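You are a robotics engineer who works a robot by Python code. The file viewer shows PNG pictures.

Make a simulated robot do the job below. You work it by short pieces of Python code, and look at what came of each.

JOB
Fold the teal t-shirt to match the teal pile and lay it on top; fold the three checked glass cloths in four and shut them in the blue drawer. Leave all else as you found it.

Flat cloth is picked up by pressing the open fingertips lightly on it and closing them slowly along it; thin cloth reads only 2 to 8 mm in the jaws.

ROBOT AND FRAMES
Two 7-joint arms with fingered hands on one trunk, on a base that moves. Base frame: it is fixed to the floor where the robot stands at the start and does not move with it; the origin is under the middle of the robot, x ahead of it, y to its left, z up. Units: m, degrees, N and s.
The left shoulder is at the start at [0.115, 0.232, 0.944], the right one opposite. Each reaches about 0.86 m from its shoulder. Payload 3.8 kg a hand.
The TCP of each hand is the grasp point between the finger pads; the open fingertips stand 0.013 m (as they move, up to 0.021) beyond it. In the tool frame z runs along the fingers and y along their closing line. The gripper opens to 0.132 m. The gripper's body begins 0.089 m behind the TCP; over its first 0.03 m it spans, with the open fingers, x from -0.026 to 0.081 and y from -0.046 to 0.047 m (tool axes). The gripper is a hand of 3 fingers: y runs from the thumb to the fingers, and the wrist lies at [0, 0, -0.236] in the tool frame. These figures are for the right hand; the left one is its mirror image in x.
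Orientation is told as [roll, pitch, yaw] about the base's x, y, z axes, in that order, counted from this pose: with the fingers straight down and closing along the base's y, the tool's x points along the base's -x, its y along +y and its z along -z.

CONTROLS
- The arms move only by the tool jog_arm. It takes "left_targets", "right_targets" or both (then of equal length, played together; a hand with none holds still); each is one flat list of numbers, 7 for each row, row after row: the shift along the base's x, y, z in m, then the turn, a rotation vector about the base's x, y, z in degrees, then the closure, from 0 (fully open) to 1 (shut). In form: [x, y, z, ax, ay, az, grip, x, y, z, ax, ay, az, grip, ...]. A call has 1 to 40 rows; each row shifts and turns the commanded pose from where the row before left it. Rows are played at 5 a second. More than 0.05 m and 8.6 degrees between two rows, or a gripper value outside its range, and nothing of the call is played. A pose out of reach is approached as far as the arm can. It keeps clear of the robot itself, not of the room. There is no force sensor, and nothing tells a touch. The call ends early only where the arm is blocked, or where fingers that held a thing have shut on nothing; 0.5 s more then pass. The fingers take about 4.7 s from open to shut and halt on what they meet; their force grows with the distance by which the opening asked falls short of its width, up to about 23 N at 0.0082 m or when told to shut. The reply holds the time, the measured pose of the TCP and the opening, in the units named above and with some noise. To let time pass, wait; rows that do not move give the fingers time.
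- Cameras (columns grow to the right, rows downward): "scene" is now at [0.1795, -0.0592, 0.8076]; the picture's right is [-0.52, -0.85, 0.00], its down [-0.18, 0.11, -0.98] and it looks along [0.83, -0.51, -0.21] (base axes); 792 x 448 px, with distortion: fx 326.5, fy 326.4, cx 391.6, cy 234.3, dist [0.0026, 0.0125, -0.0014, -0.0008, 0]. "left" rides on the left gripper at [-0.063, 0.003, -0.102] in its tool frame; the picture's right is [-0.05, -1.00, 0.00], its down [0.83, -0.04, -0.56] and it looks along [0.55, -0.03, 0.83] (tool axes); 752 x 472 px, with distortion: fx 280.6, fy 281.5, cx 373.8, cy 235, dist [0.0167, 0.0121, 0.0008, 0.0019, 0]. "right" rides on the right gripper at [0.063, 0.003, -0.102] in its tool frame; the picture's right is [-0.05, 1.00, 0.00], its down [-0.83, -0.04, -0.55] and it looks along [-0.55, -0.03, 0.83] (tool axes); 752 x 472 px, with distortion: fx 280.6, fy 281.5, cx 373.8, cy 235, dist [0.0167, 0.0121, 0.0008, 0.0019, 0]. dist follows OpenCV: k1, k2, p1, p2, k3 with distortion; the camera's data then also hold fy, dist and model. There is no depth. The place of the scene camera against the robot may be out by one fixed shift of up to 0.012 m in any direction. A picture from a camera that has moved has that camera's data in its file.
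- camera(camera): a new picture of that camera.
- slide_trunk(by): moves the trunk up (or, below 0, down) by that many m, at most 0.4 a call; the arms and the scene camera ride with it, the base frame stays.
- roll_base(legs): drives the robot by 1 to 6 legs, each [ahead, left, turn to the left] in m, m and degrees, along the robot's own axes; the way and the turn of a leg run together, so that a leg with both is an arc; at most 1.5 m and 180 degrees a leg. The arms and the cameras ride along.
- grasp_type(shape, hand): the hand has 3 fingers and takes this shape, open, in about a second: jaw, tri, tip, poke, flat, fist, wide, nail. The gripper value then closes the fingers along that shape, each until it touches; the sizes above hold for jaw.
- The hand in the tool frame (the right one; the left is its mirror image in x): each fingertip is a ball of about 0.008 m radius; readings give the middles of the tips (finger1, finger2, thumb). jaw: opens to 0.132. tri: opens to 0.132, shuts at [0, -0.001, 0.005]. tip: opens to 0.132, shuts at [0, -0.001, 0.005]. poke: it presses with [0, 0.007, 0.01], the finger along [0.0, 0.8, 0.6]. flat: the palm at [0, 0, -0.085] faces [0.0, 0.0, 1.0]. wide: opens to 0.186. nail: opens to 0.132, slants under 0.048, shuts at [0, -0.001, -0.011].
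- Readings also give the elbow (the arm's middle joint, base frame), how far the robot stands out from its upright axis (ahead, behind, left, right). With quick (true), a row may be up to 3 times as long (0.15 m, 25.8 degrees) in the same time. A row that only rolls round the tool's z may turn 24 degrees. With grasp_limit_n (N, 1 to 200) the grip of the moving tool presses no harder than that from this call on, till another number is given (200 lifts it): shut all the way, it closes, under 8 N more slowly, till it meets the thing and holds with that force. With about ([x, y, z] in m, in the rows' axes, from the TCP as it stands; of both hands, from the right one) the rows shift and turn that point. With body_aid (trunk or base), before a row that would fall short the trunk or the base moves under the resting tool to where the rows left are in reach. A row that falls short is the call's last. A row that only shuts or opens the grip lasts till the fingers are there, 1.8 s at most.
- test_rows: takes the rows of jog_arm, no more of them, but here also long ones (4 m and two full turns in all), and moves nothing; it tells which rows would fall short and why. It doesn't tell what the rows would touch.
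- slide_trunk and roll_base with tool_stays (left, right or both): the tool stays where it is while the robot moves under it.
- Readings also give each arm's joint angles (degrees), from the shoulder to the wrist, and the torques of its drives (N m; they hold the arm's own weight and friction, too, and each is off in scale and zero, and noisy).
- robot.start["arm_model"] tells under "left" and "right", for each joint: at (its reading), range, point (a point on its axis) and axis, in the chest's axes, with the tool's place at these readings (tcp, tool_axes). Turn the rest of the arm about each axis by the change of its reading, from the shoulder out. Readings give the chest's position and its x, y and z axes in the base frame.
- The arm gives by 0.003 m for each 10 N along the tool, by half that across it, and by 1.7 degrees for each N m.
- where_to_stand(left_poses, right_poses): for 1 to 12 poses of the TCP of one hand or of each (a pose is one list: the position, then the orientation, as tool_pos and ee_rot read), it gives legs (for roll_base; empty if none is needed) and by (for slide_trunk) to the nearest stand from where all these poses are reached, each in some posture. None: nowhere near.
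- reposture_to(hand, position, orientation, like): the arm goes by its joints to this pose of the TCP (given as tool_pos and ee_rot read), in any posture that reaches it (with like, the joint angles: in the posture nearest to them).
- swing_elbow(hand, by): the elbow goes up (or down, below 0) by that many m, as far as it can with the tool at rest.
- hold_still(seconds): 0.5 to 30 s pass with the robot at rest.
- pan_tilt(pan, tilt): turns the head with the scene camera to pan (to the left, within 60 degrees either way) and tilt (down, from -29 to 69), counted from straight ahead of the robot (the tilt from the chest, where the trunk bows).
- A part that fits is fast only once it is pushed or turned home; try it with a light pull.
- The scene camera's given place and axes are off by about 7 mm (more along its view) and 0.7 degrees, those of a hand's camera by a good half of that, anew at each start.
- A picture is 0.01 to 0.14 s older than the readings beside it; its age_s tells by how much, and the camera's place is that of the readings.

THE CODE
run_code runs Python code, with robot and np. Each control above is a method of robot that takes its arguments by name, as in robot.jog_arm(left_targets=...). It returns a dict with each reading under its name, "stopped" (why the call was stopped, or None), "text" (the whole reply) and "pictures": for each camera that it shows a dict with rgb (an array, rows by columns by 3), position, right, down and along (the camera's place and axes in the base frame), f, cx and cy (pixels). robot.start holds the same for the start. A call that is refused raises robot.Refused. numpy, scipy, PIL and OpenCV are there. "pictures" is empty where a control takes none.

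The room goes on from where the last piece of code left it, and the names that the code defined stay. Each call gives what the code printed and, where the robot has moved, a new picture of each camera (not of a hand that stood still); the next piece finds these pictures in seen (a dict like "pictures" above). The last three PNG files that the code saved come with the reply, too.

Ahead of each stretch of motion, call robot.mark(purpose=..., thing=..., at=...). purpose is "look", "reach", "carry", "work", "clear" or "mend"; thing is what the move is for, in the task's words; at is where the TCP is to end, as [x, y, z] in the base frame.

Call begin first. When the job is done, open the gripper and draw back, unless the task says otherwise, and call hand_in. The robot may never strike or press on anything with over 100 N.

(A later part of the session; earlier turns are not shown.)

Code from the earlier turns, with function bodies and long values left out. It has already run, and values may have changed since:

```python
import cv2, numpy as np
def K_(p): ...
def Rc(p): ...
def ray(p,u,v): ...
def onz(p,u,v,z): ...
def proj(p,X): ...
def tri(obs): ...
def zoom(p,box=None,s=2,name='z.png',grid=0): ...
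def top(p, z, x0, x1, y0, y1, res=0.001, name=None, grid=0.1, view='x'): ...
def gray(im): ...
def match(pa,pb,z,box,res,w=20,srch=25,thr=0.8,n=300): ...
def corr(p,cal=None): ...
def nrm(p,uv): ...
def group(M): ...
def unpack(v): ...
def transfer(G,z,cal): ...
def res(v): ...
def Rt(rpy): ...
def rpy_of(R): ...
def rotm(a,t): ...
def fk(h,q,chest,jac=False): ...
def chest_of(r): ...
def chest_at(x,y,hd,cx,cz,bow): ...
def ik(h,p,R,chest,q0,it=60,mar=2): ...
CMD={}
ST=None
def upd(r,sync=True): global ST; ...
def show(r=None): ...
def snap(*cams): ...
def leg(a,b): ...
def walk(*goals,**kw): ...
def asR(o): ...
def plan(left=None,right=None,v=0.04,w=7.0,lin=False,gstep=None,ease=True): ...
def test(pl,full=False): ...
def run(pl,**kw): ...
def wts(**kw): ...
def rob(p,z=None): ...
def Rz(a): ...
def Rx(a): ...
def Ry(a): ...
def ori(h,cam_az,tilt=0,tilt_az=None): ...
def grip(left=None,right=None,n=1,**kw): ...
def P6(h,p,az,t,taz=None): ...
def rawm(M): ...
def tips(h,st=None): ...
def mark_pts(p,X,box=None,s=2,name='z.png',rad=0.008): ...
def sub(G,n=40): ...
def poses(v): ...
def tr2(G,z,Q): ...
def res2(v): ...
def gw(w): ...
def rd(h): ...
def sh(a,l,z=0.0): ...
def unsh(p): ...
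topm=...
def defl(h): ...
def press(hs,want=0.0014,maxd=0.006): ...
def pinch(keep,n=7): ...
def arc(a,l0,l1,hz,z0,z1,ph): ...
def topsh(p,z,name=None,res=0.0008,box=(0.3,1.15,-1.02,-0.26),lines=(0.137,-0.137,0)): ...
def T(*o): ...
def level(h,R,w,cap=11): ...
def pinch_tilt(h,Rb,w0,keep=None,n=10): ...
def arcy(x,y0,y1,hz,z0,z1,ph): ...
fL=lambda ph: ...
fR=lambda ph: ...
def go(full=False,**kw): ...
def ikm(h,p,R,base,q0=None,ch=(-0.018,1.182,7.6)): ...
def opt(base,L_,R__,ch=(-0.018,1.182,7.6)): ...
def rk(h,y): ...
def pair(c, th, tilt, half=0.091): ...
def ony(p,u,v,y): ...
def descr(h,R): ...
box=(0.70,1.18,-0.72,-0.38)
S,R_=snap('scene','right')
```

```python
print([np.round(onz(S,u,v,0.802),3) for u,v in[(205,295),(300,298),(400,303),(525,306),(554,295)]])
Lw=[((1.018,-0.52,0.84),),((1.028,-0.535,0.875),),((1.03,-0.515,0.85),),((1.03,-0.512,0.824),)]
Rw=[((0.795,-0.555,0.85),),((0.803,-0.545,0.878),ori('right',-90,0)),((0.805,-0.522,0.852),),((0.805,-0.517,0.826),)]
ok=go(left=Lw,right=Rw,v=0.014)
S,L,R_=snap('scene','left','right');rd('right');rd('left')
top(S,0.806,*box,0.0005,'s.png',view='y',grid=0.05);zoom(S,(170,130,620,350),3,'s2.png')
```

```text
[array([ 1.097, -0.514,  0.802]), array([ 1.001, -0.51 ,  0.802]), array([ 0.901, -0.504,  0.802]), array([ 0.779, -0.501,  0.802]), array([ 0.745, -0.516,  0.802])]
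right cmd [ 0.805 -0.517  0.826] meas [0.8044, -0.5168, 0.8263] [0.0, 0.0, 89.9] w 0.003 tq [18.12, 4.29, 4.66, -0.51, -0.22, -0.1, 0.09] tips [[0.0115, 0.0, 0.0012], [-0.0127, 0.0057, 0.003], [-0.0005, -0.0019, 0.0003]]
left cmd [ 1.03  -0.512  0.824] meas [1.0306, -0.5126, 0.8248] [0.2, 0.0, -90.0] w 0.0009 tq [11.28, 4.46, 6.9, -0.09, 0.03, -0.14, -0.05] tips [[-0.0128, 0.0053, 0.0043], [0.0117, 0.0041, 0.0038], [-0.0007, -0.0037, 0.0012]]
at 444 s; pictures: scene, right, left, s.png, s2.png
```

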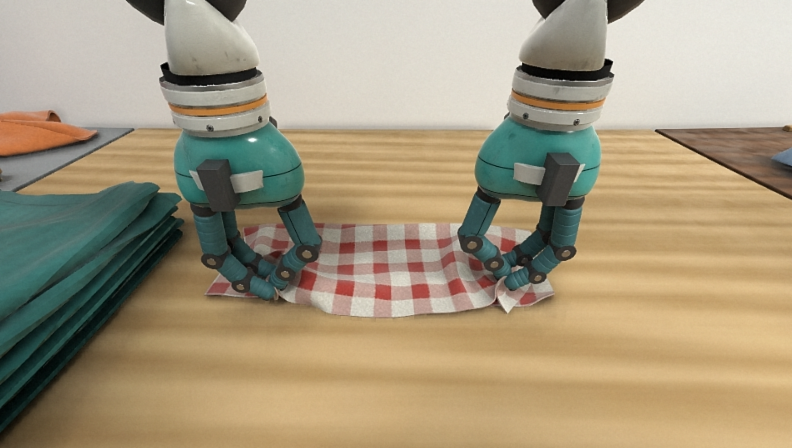

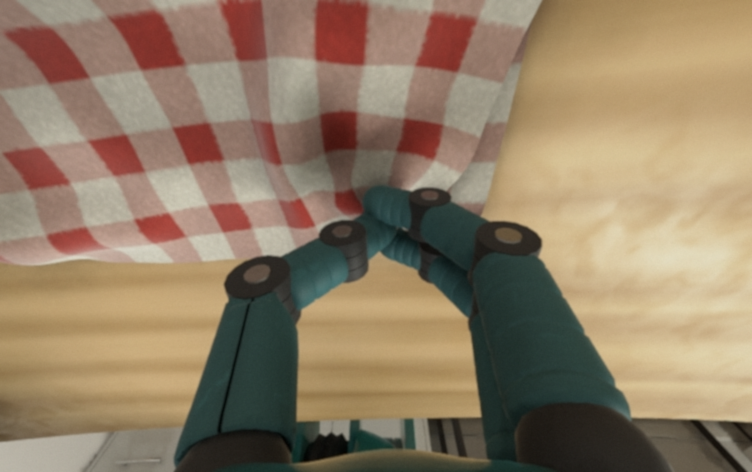

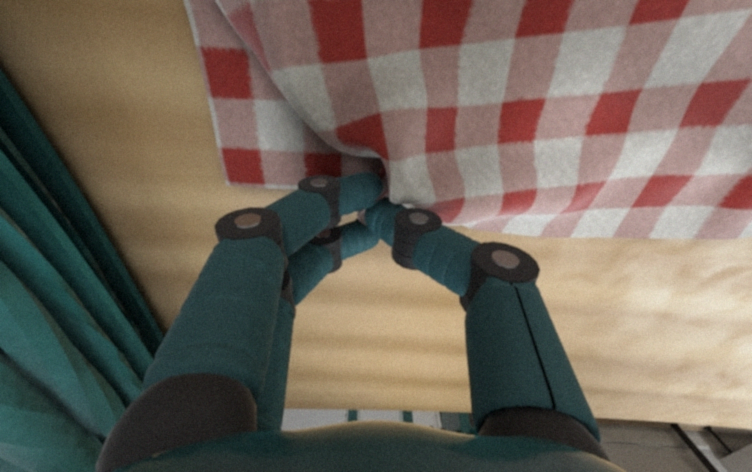

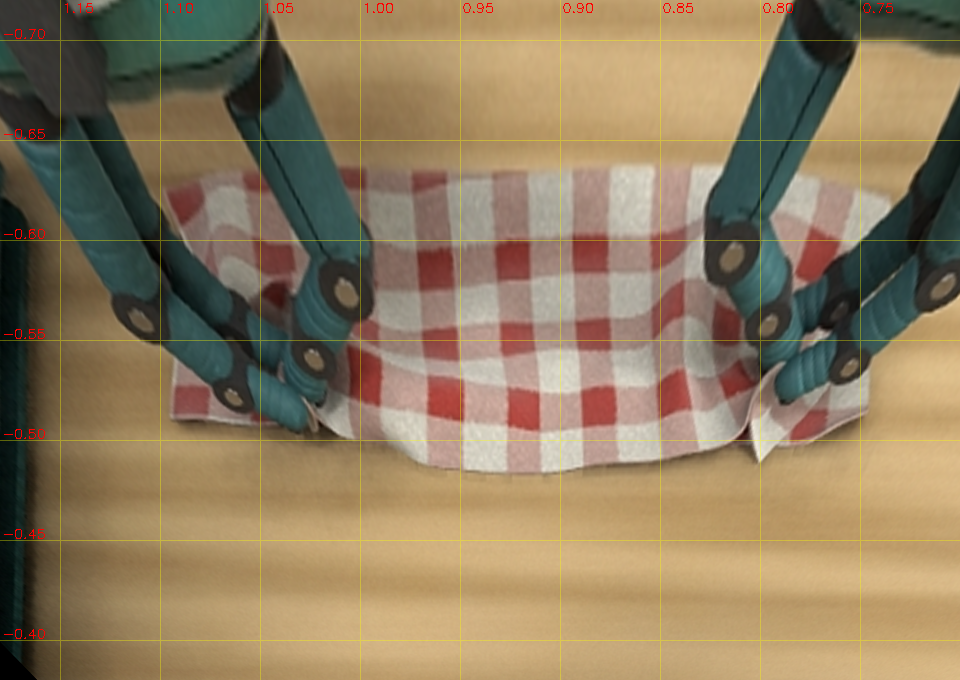

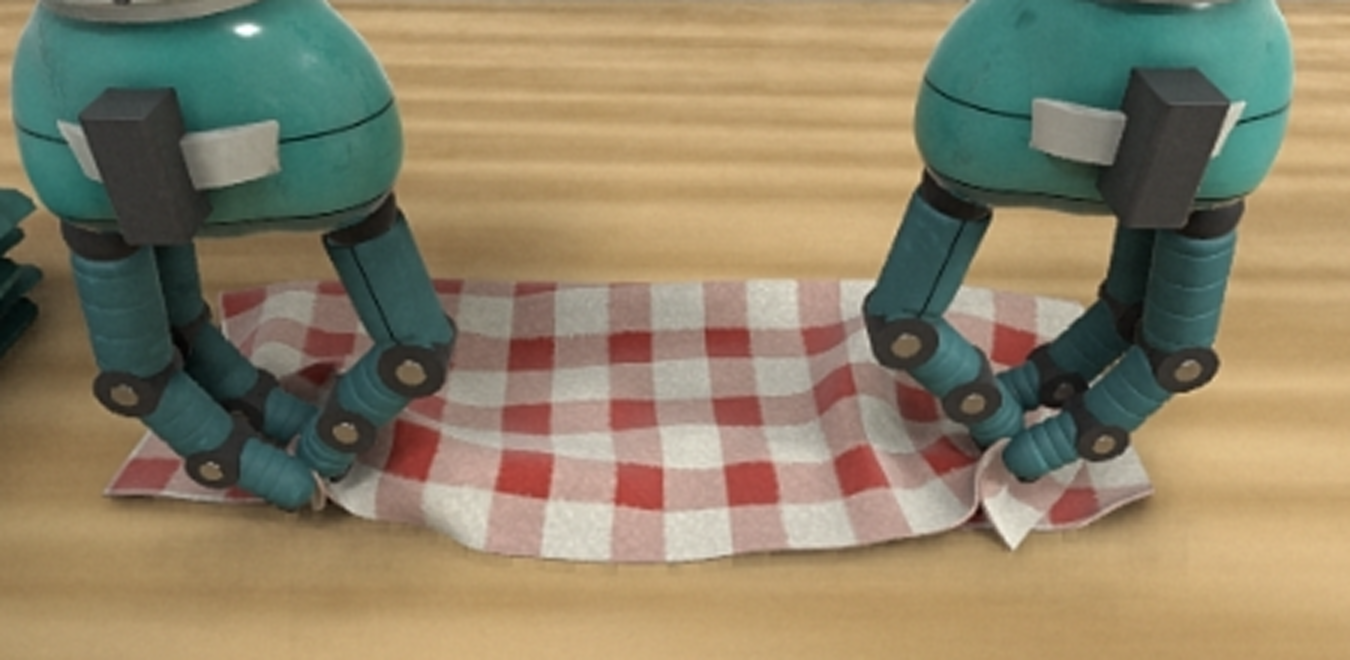

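```python
g=gw(0.046)
ok=go(left=[((1.037,-0.522,0.818),)],right=[((0.800,-0.526,0.819),)],v=0.008)
robot.mark(purpose='clear',thing='red checked glass cloth',at=[1.07,-0.53,0.89])
Lw=[((1.060,-0.522,0.816),None,g),((1.068,-0.524,0.835),),((1.07,-0.53,0.89),)]
Rw=[((0.777,-0.526,0.817),None,g),((0.769,-0.528,0.836),),((0.765,-0.53,0.89),)]
ok=go(left=Lw,right=Rw,v=[0.006,0.012,0.03],gstep=0.04,lin=True)
S,L,R_=snap('scene','left','right')
top(S,0.806,*box,0.0005,'s.png',view='y',grid=0.05);zoom(S,(170,130,620,350),3,'s2.png')
```

```text
at 448 s; pictures: scene, right, left, s.png, s2.png
```

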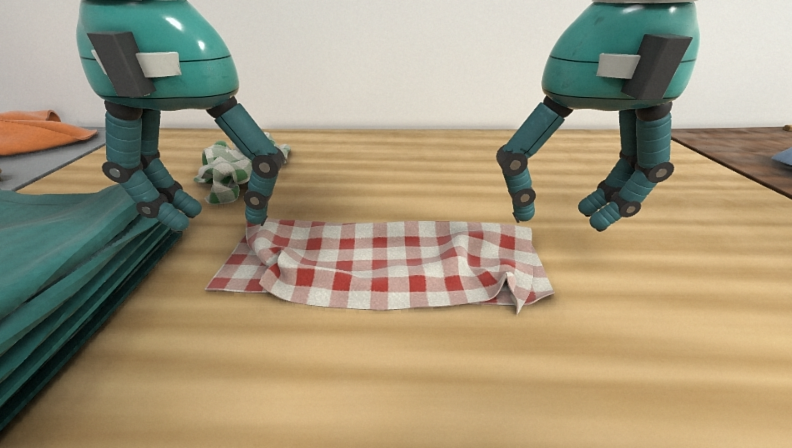

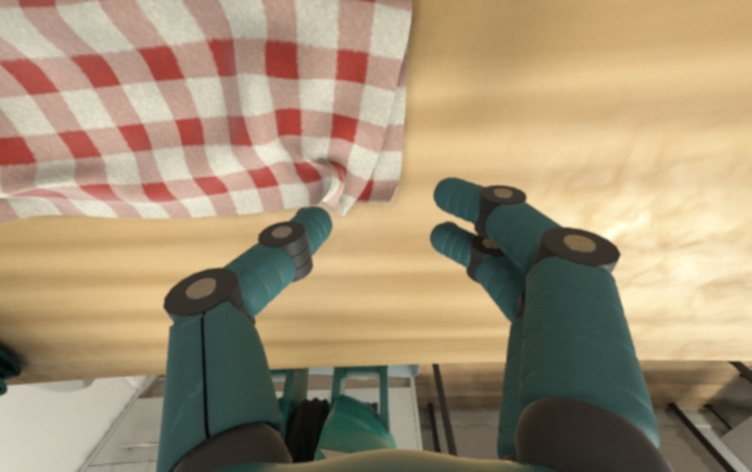

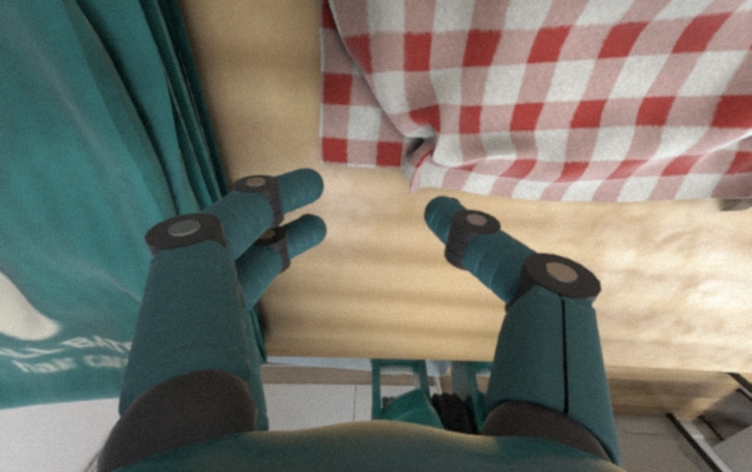

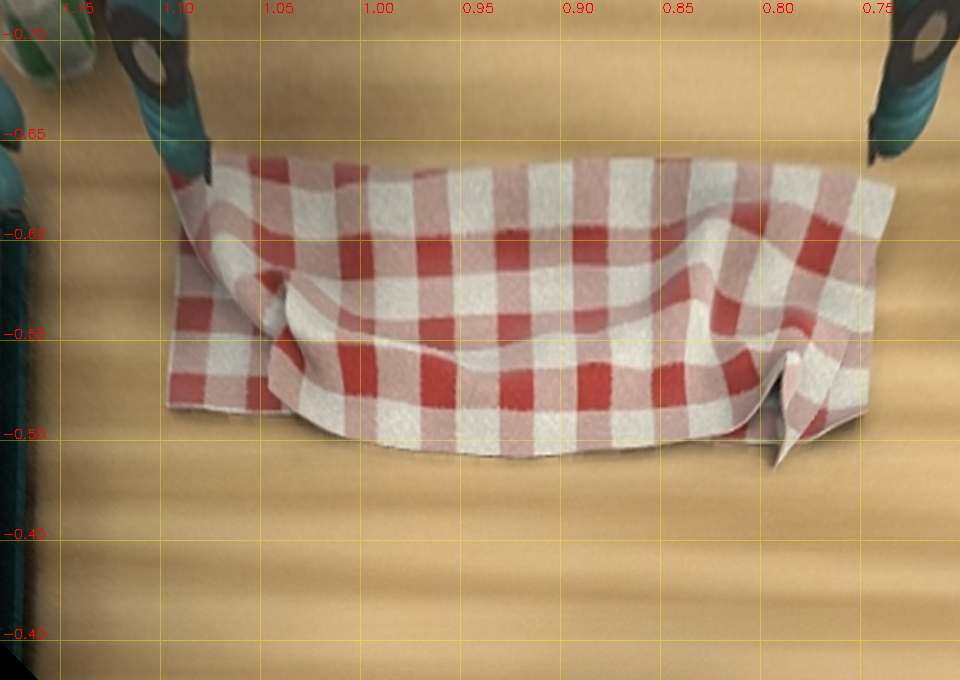

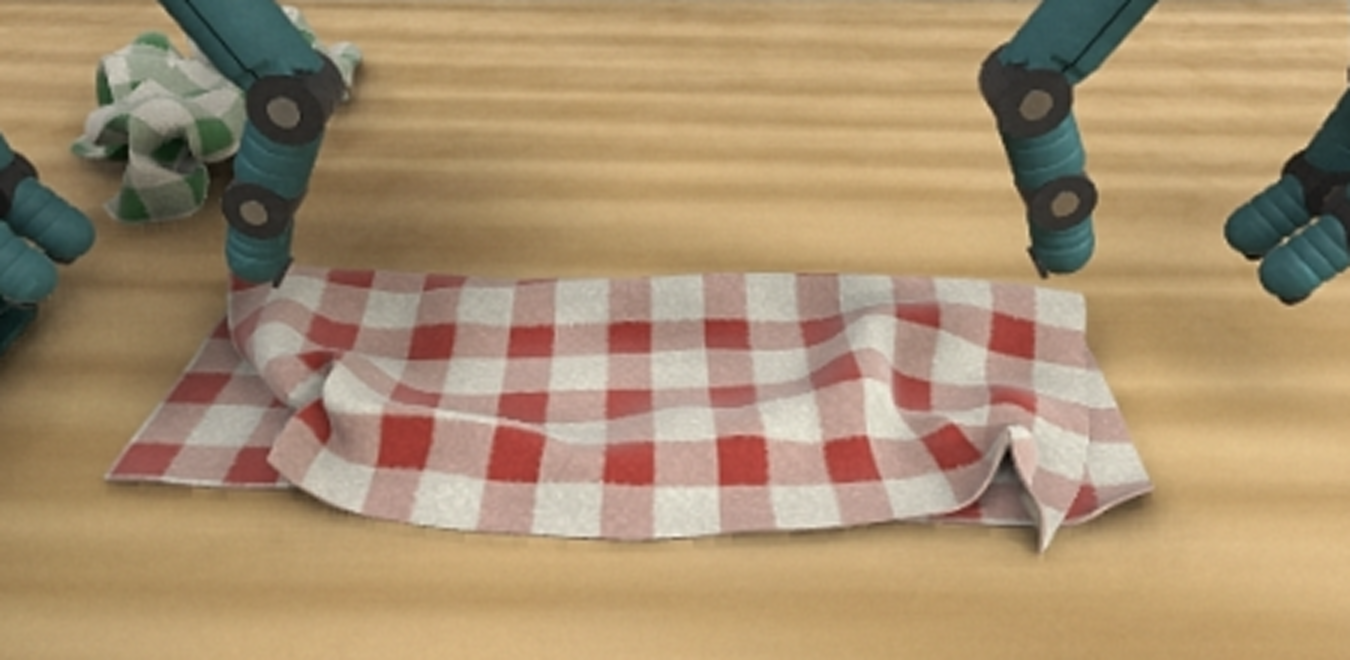

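```python
robot.mark(purpose='reach',thing='green checked glass cloth',at=[1.19,-0.72,0.82])
ok=go(left=[((1.075,-0.56,0.94),ori('left',-82,12)),((1.095,-0.66,0.93),ori('left',-72,22),gw(0.034))],right=[((0.75,-0.52,0.95),ori('right',-75,20)),((0.73,-0.50,1.0),ori('right',-60,35),gw(0.035))],v=0.04)
S0,L0=snap('scene','left')
walk((1.06,-0.118,-108))
upd(robot.pan_tilt(pan=28,tilt=28),sync=False)
S,L=snap('scene','left');show()
zoom(L,(200,0,560,280),3.6,'l.png',grid=20);zoom(L0,(80,0,440,280),3.6,'l0.png',grid=20);zoom(S,(300,170,500,320),6,'s.png',grid=20)
```

```text
left [1.0552, -0.7247, 0.9306] [0.2, -22.2, -89.9] w 0.0348 q [91.8, 51.8, -85.9, 91.0, -108.0, 72.4, -8.4] elb [1.3268, -0.5327, 1.2161]
right [0.7559, -0.461, 1.0002] [-0.1, 35.1, 102.2] w 0.0345 q [110.2, 85.2, -107.3, 138.2, -117.6, 43.4, -30.5] elb [0.527, -0.1379, 1.3088]
t 453.6 base [1.0561, -0.1186, -107.8] out [0.61, 0.28, 0.46, 0.57] chest [1.062, -0.1012, 1.1817] bow 7.6 trunk [-0.479, 0.002]
at 454 s; pictures: scene, right, left, l.png, l0.png, s.png
```

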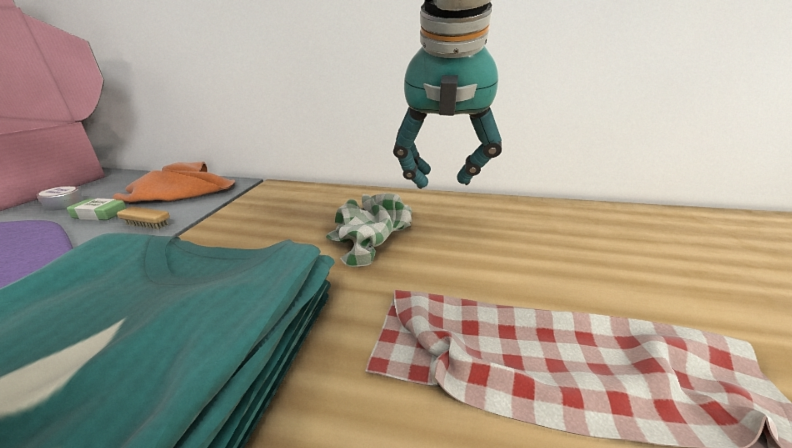

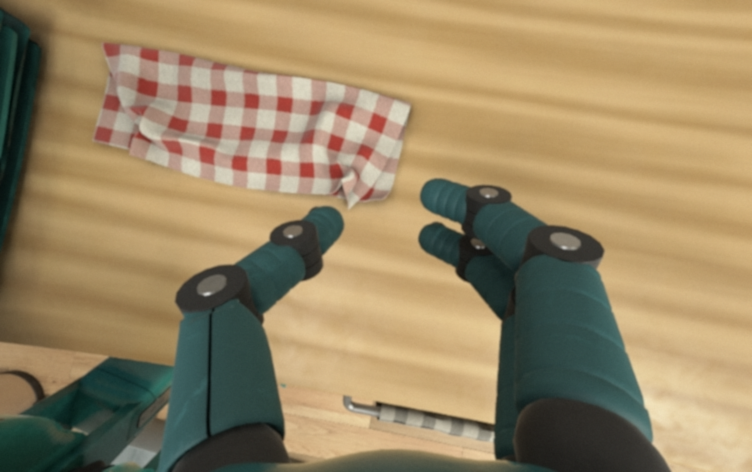

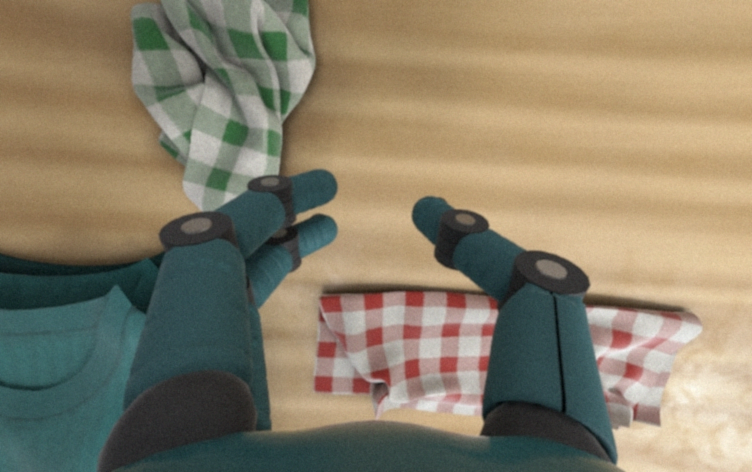

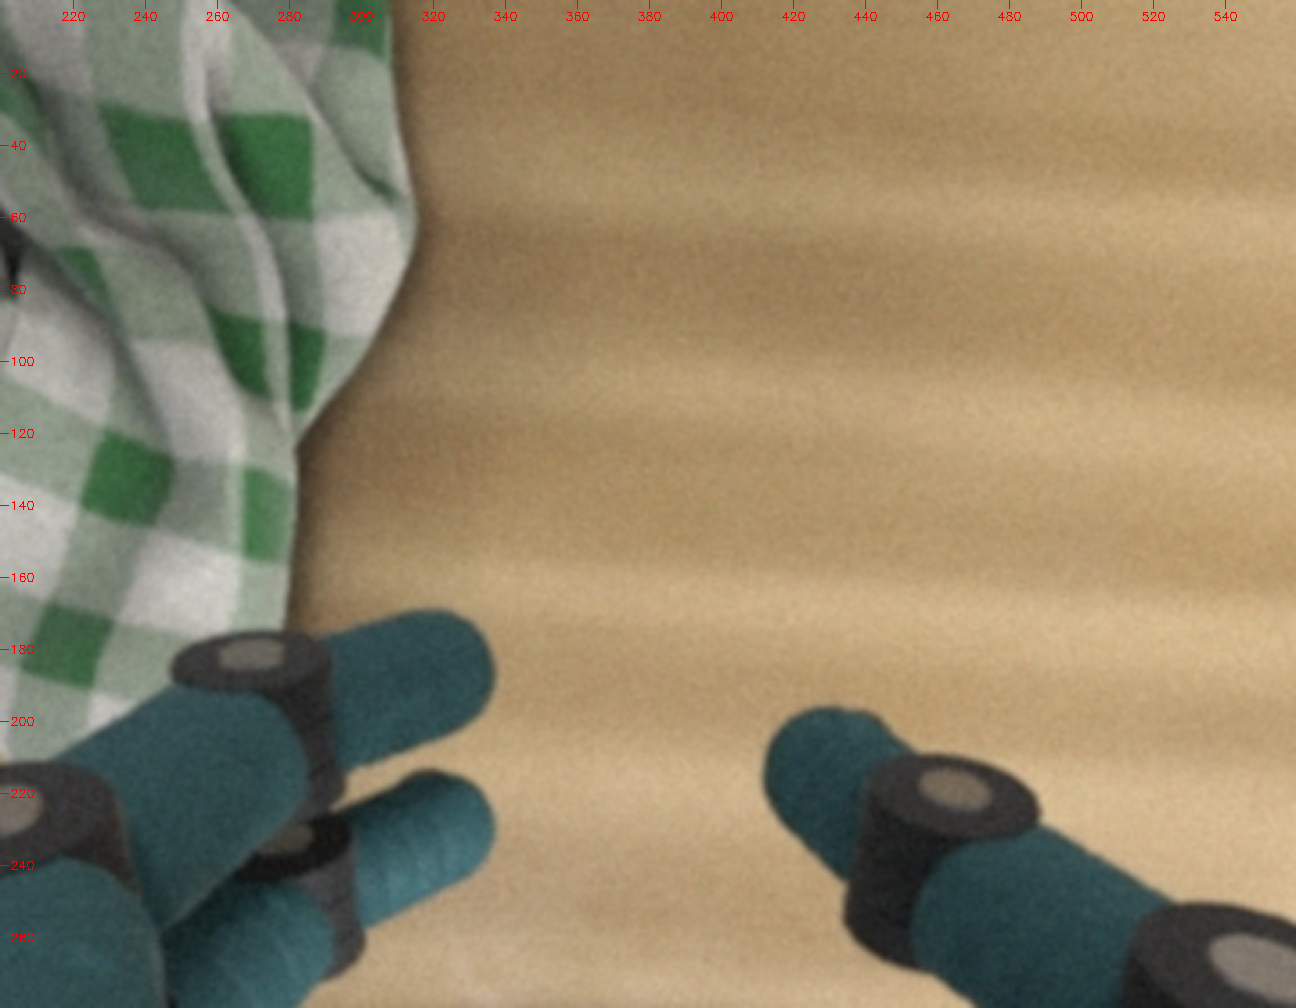

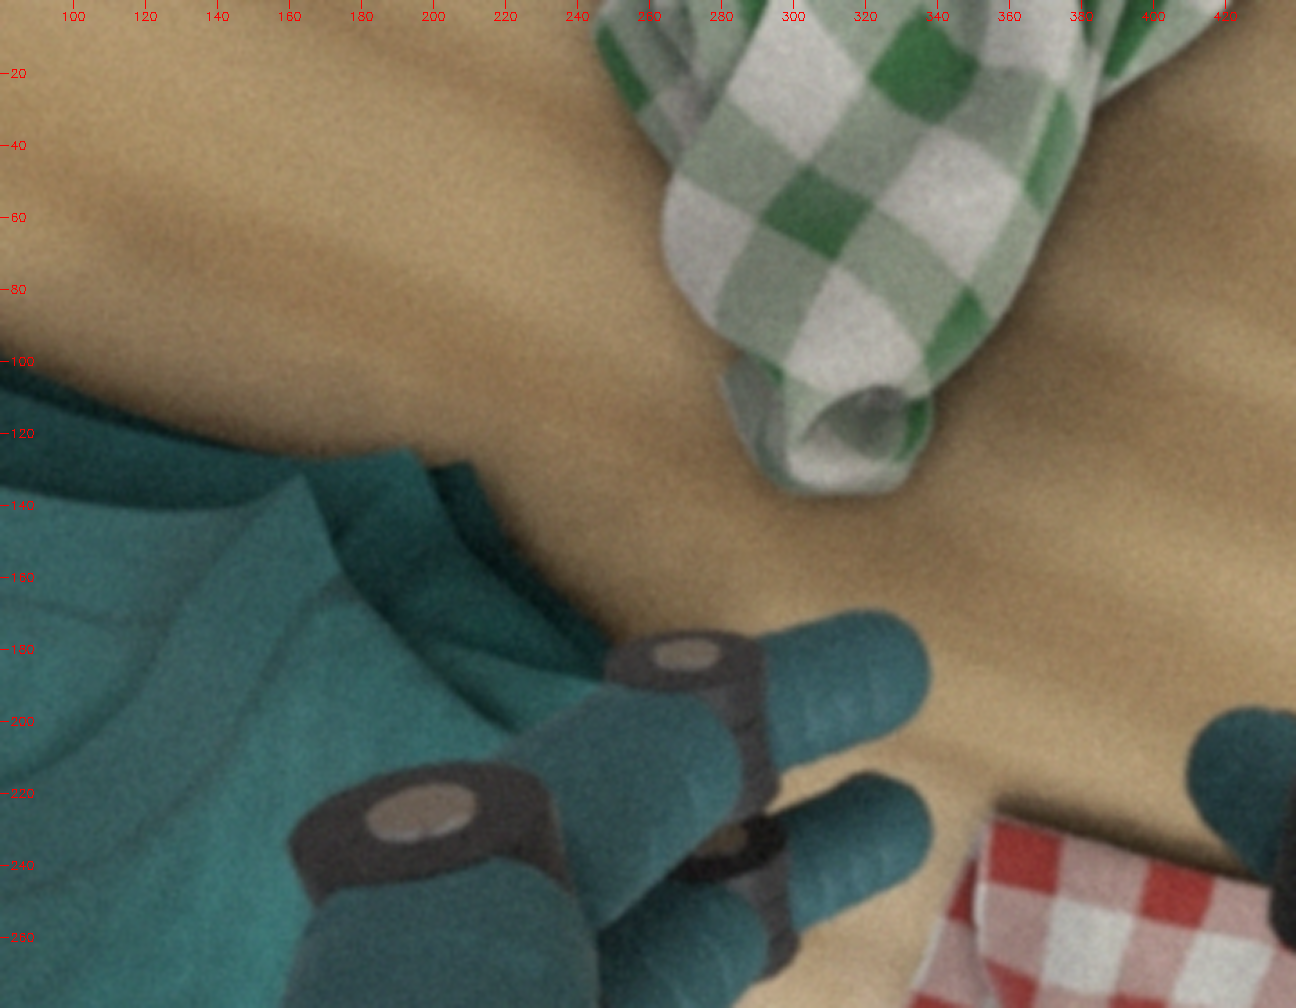

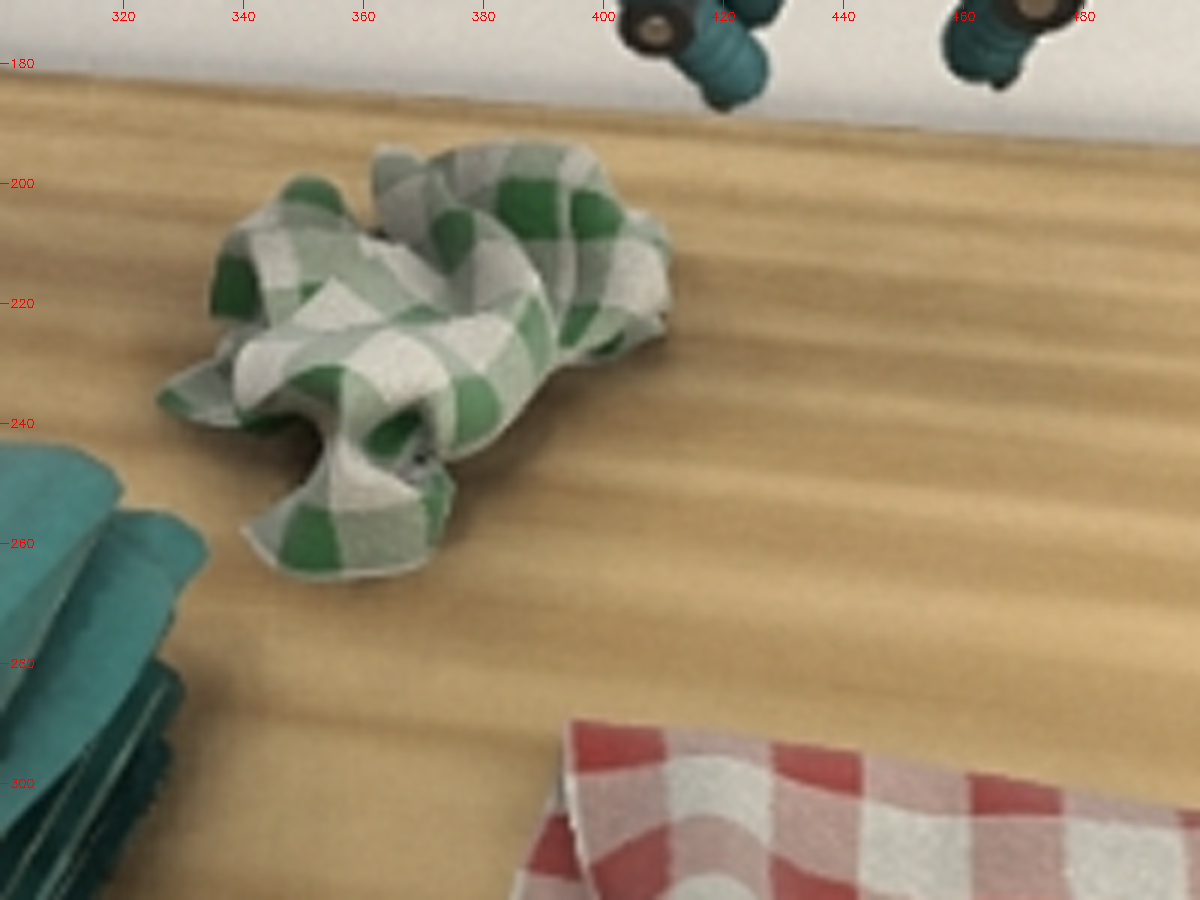

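```python
N=T((S,340,257),(L0,280,105));T((S,354,266),(L0,302,135));T((S,355,243),(L0,298,117));T((S,326,236),(L0,246,8));T((S,371,262),(L0,333,130))
ok=go(full=True,left=[((1.15,-0.705,0.915),ori('left',-80,14,-90)),((1.178,-0.70,0.885),ori('left',-72,8,-90),gw(0.03))],v=0.035)
S,L=snap('scene','left')
zoom(L,(240,40,540,280),4,'l.png',grid=20);topm(L,0.815,(1.10,1.28,-0.80,-0.63),0.0002,tips('left'),'l0.png');zoom(S,(300,170,500,320),6,'s.png',grid=20)
```

```text
[ 1.1895 -0.706   0.8023] sh [ 0.8223 -0.2434] [[-2.0, -0.6], [3.9, 1.0]]
[ 1.1649 -0.6899  0.8004] sh [ 0.7977 -0.2271] [[-2.9, -0.7], [4.9, 1.2]]
[ 1.1638 -0.6995  0.8327] sh [ 0.7965 -0.2366] [[-2.4, -0.6], [4.8, 1.2]]
[ 1.2321 -0.763   0.8025] sh [ 0.8645 -0.3006] [[-1.8, -0.8], [4.5, 2.0]]
[ 1.1421 -0.7029  0.8009] sh [ 0.7749 -0.24  ] [[-2.1, -0.3], [3.5, 0.8]]
6 rows; every row is in reach
left fingertips at the last pose, as now bent (base frame): [[1.206, -0.705, 0.88], [1.199, -0.682, 0.876], [1.154, -0.709, 0.882]]
at 455 s; pictures: scene, left, l.png, l0.png, s.png
```

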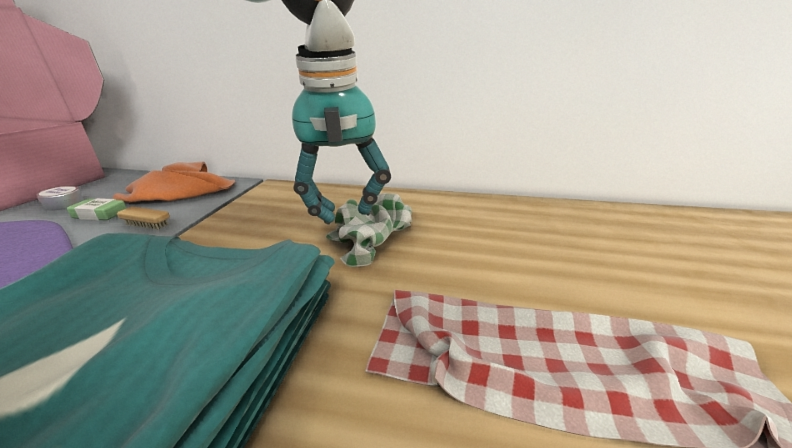

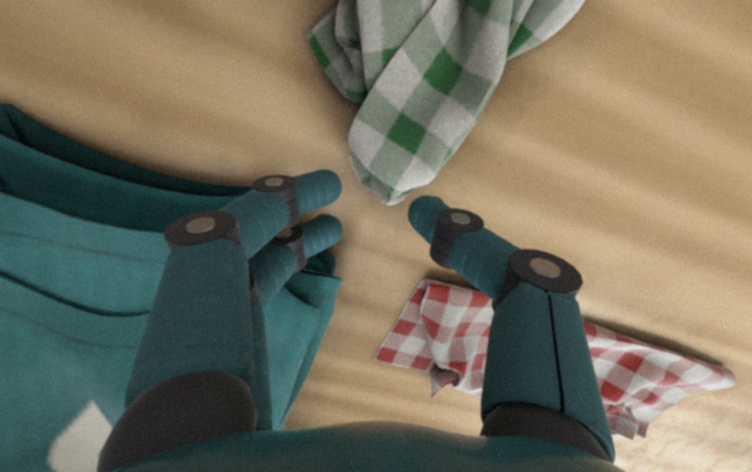

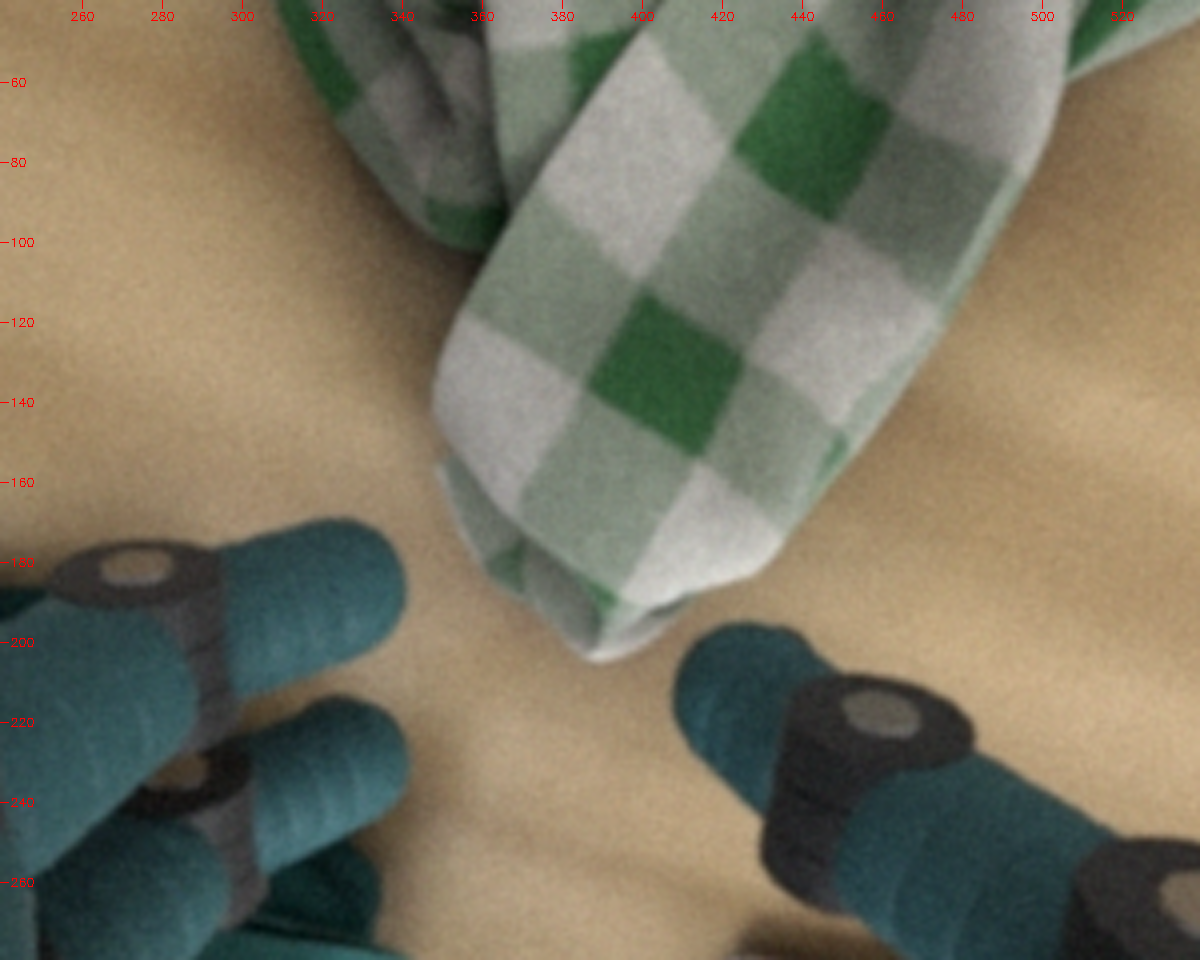

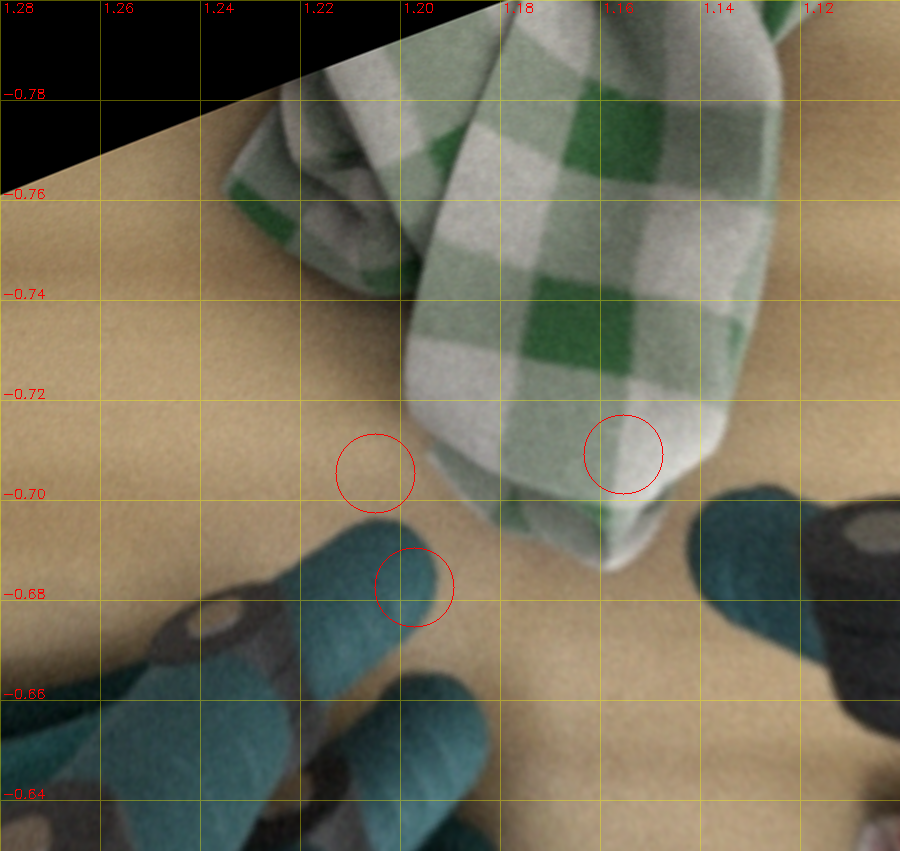

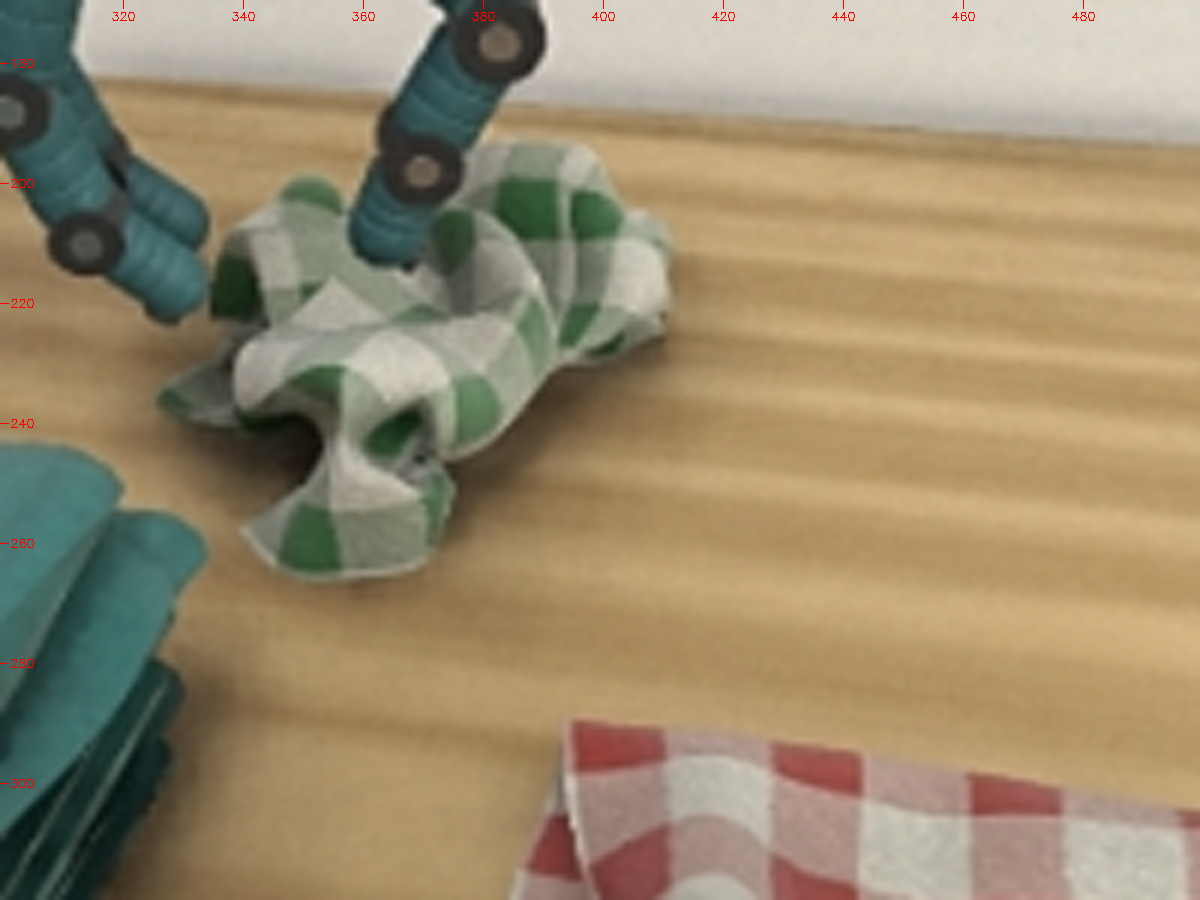

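```python
ok=go(left=[((1.171,-0.696,0.86),ori('left',-88,8),gw(0.048)),((1.171,-0.698,0.819),)],v=[0.015,0.012])
L=snap('left');zoom(L,(240,60,540,300),3.5,'l0.png',grid=20)
grip(left=1.0,n=8);grip(left=1.0);rd('left')
robot.mark(purpose='carry',thing='green checked glass cloth to the free table',at=[0.80,-0.55,1.30])
ok=go(left=[((1.168,-0.705,0.85),),((1.16,-0.715,0.92),ori('left',-92,12))],v=[0.012,0.025])
S,L=snap('scene','left');rd('left')
zoom(L,(240,60,540,300),3.5,'l.png',grid=20);zoom(S,(280,150,480,300),6,'s.png',grid=20)
```

```text
left cmd [ 1.171 -0.698  0.819] meas [1.1719, -0.699, 0.8193] [-0.2, -8.0, -87.9] w 0.0086 tq [11.08, 6.81, 6.67, -0.33, -0.08, -0.03, 0.01] tips [[-0.0118, 0.0095, 0.0039], [0.0124, 0.0111, 0.004], [0.0003, -0.0057, 0.0008]]
left cmd [ 1.16  -0.715  0.92 ] meas [1.1604, -0.7156, 0.9193] [-0.2, -11.8, -92.1] w 0.0075 tq [11.46, 5.81, 7.93, -0.39, -0.09, 0.03, 0.06] tips [[-0.0118, 0.0095, 0.0039], [0.0124, 0.0111, 0.004], [0.0003, -0.0057, 0.0008]]
at 462 s; pictures: scene, left, l0.png, l.png, s.png
```

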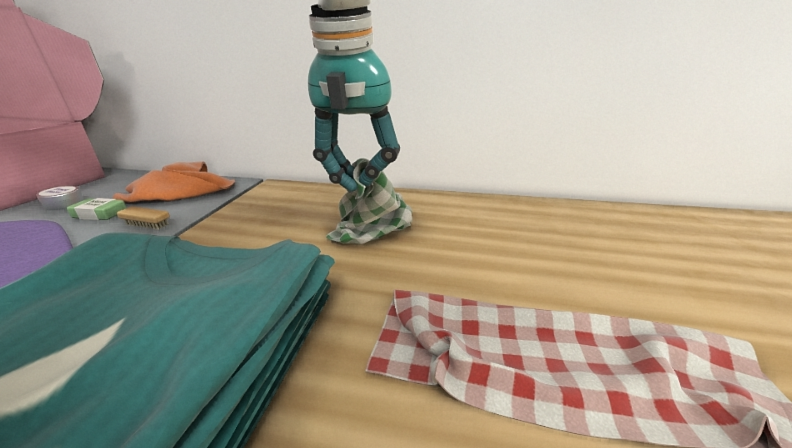

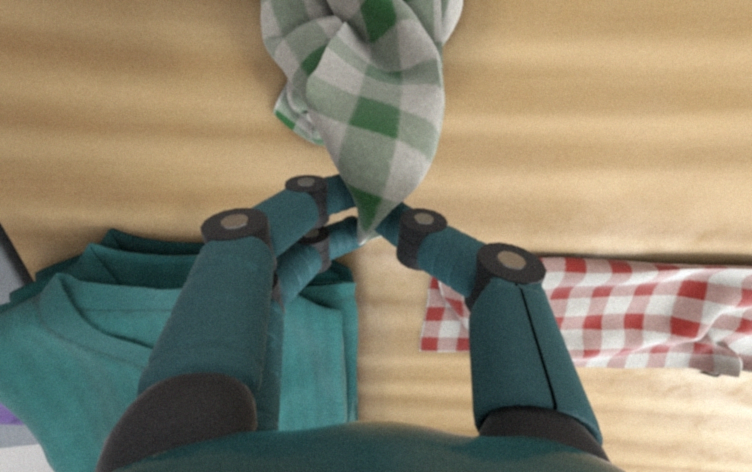

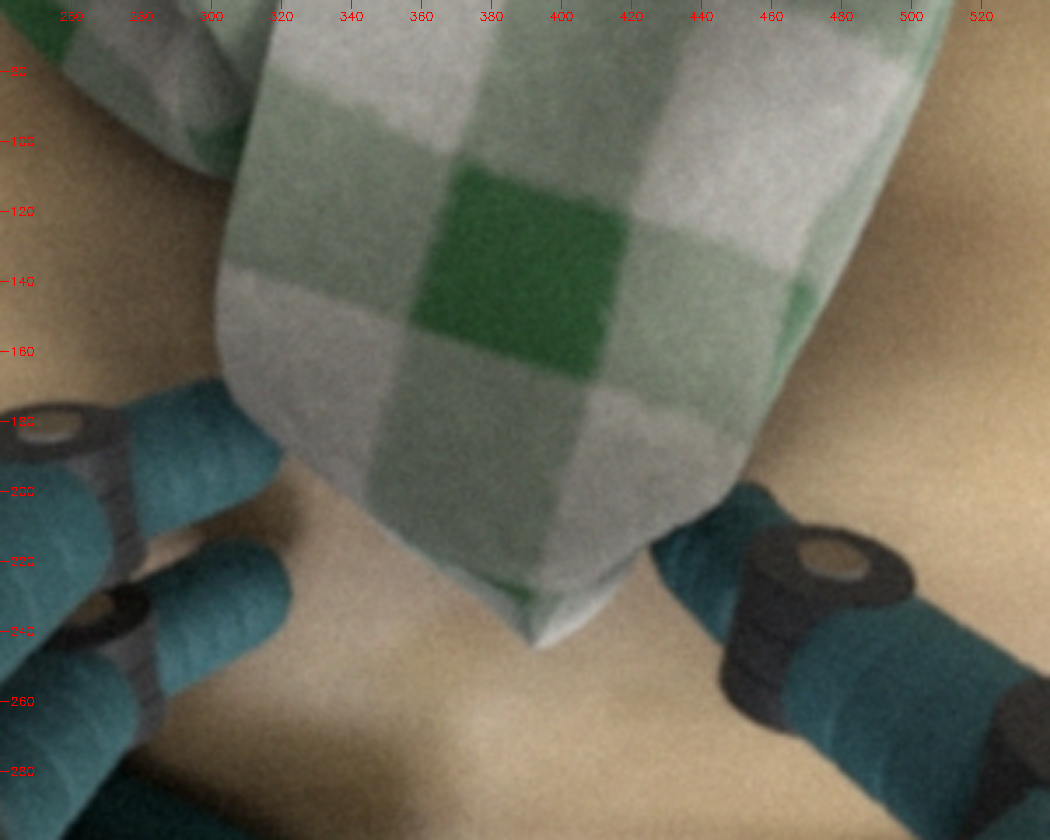

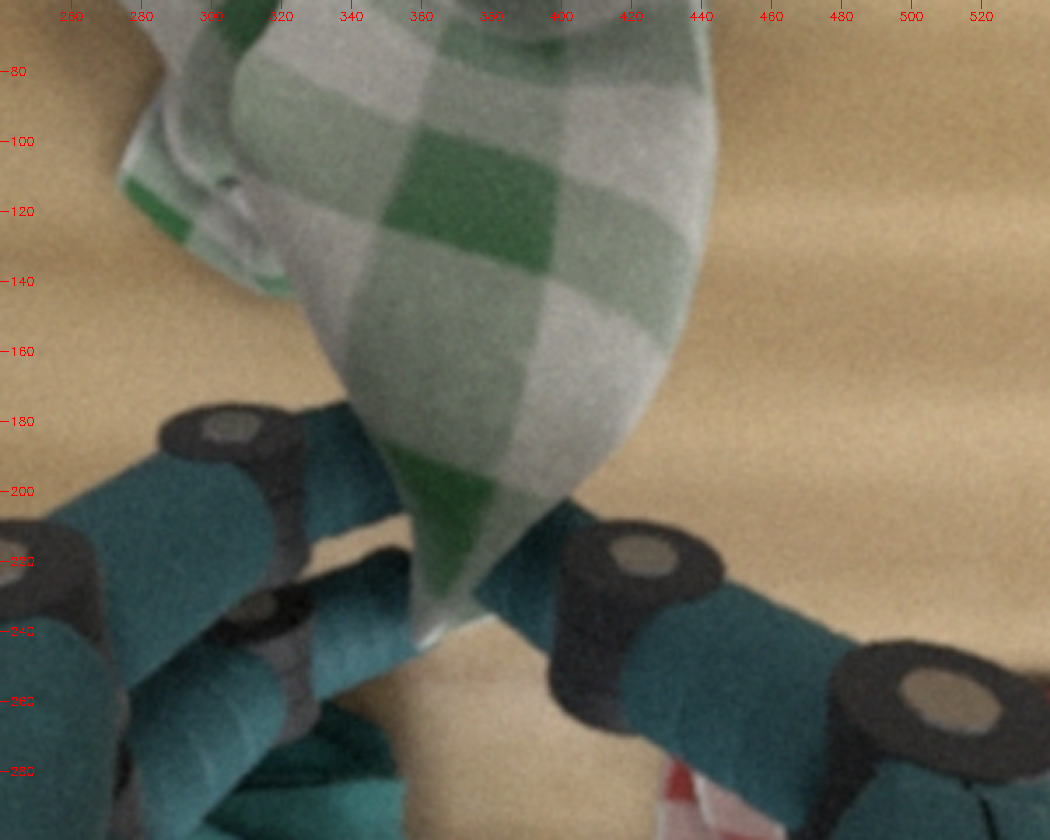

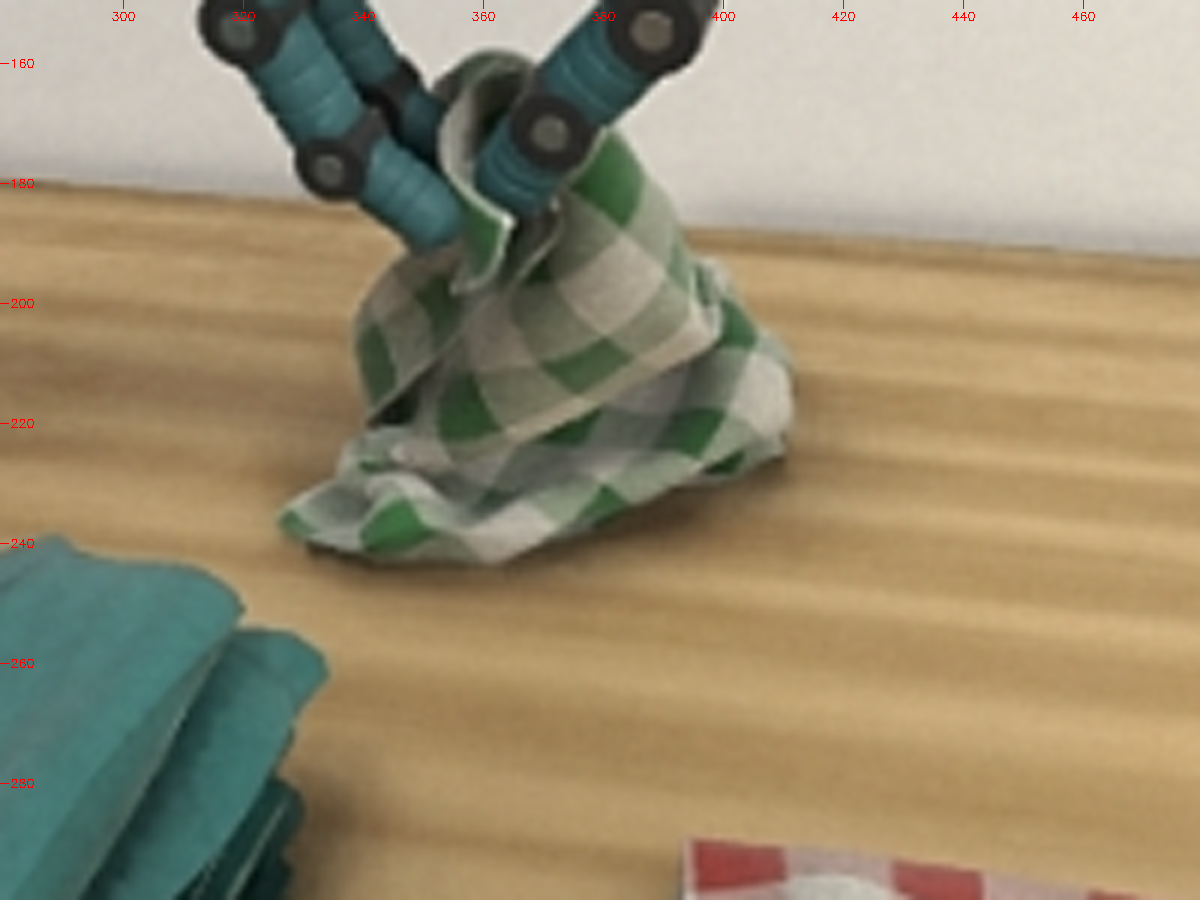

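```python
hd=ST['robot x, y, heading'][2]
Lw=[((1.15,-0.73,1.08),ori('left',-97,14,-100)),((1.10,-0.70,1.25),ori('left',-102,14,-108)),(rob([0.48,0.04,1.30]),ori('left',hd,10,hd-30))]
Rw=[None,(rob([0.42,-0.19,1.03]),ori('right',hd+40,55)),(rob([0.42,-0.18,1.04]),ori('right',hd+50,72),gw(0.035))]
ok=go(full=True,left=Lw,right=Rw,v=0.035,w=7)
if ok:
    walk((0.91,-0.03,-90))
    upd(robot.pan_tilt(pan=0,tilt=0),sync=False)
    S,L,R_=snap('scene','left','right');show()
    zoom(S,(230,0,530,448),2.4,'s.png',grid=20)
```

```text
17 rows; every row is in reach
left fingertips at the last pose, as now bent (base frame): [[0.953, -0.603, 1.297], [0.96, -0.581, 1.293], [0.942, -0.587, 1.299]]
right fingertips at the last pose, as now bent (base frame): [[0.74, -0.485, 1.05], [0.737, -0.478, 1.027], [0.781, -0.453, 1.039]]
left [0.9505, -0.5117, 1.2995] [-5.0, -8.5, -89.8] w 0.0073 q [129.2, 40.8, -72.9, 62.8, -66.8, 105.7, -33.8] elb [1.1817, -0.314, 1.3972]
right [0.7309, -0.4506, 1.0398] [0.0, 71.8, 140.0] w 0.0345 q [32.2, 95.5, -41.3, 135.1, -165.2, 2.4, -22.6] elb [0.353, -0.1098, 1.2059]
t 470.0 base [0.9137, -0.0278, -90.0] out [0.55, 0.28, 0.34, 0.63] chest [0.9108, -0.0135, 1.1812] bow 7.8 trunk [-0.479, 0.003]
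at 470 s; pictures: scene, right, left, s.png
```

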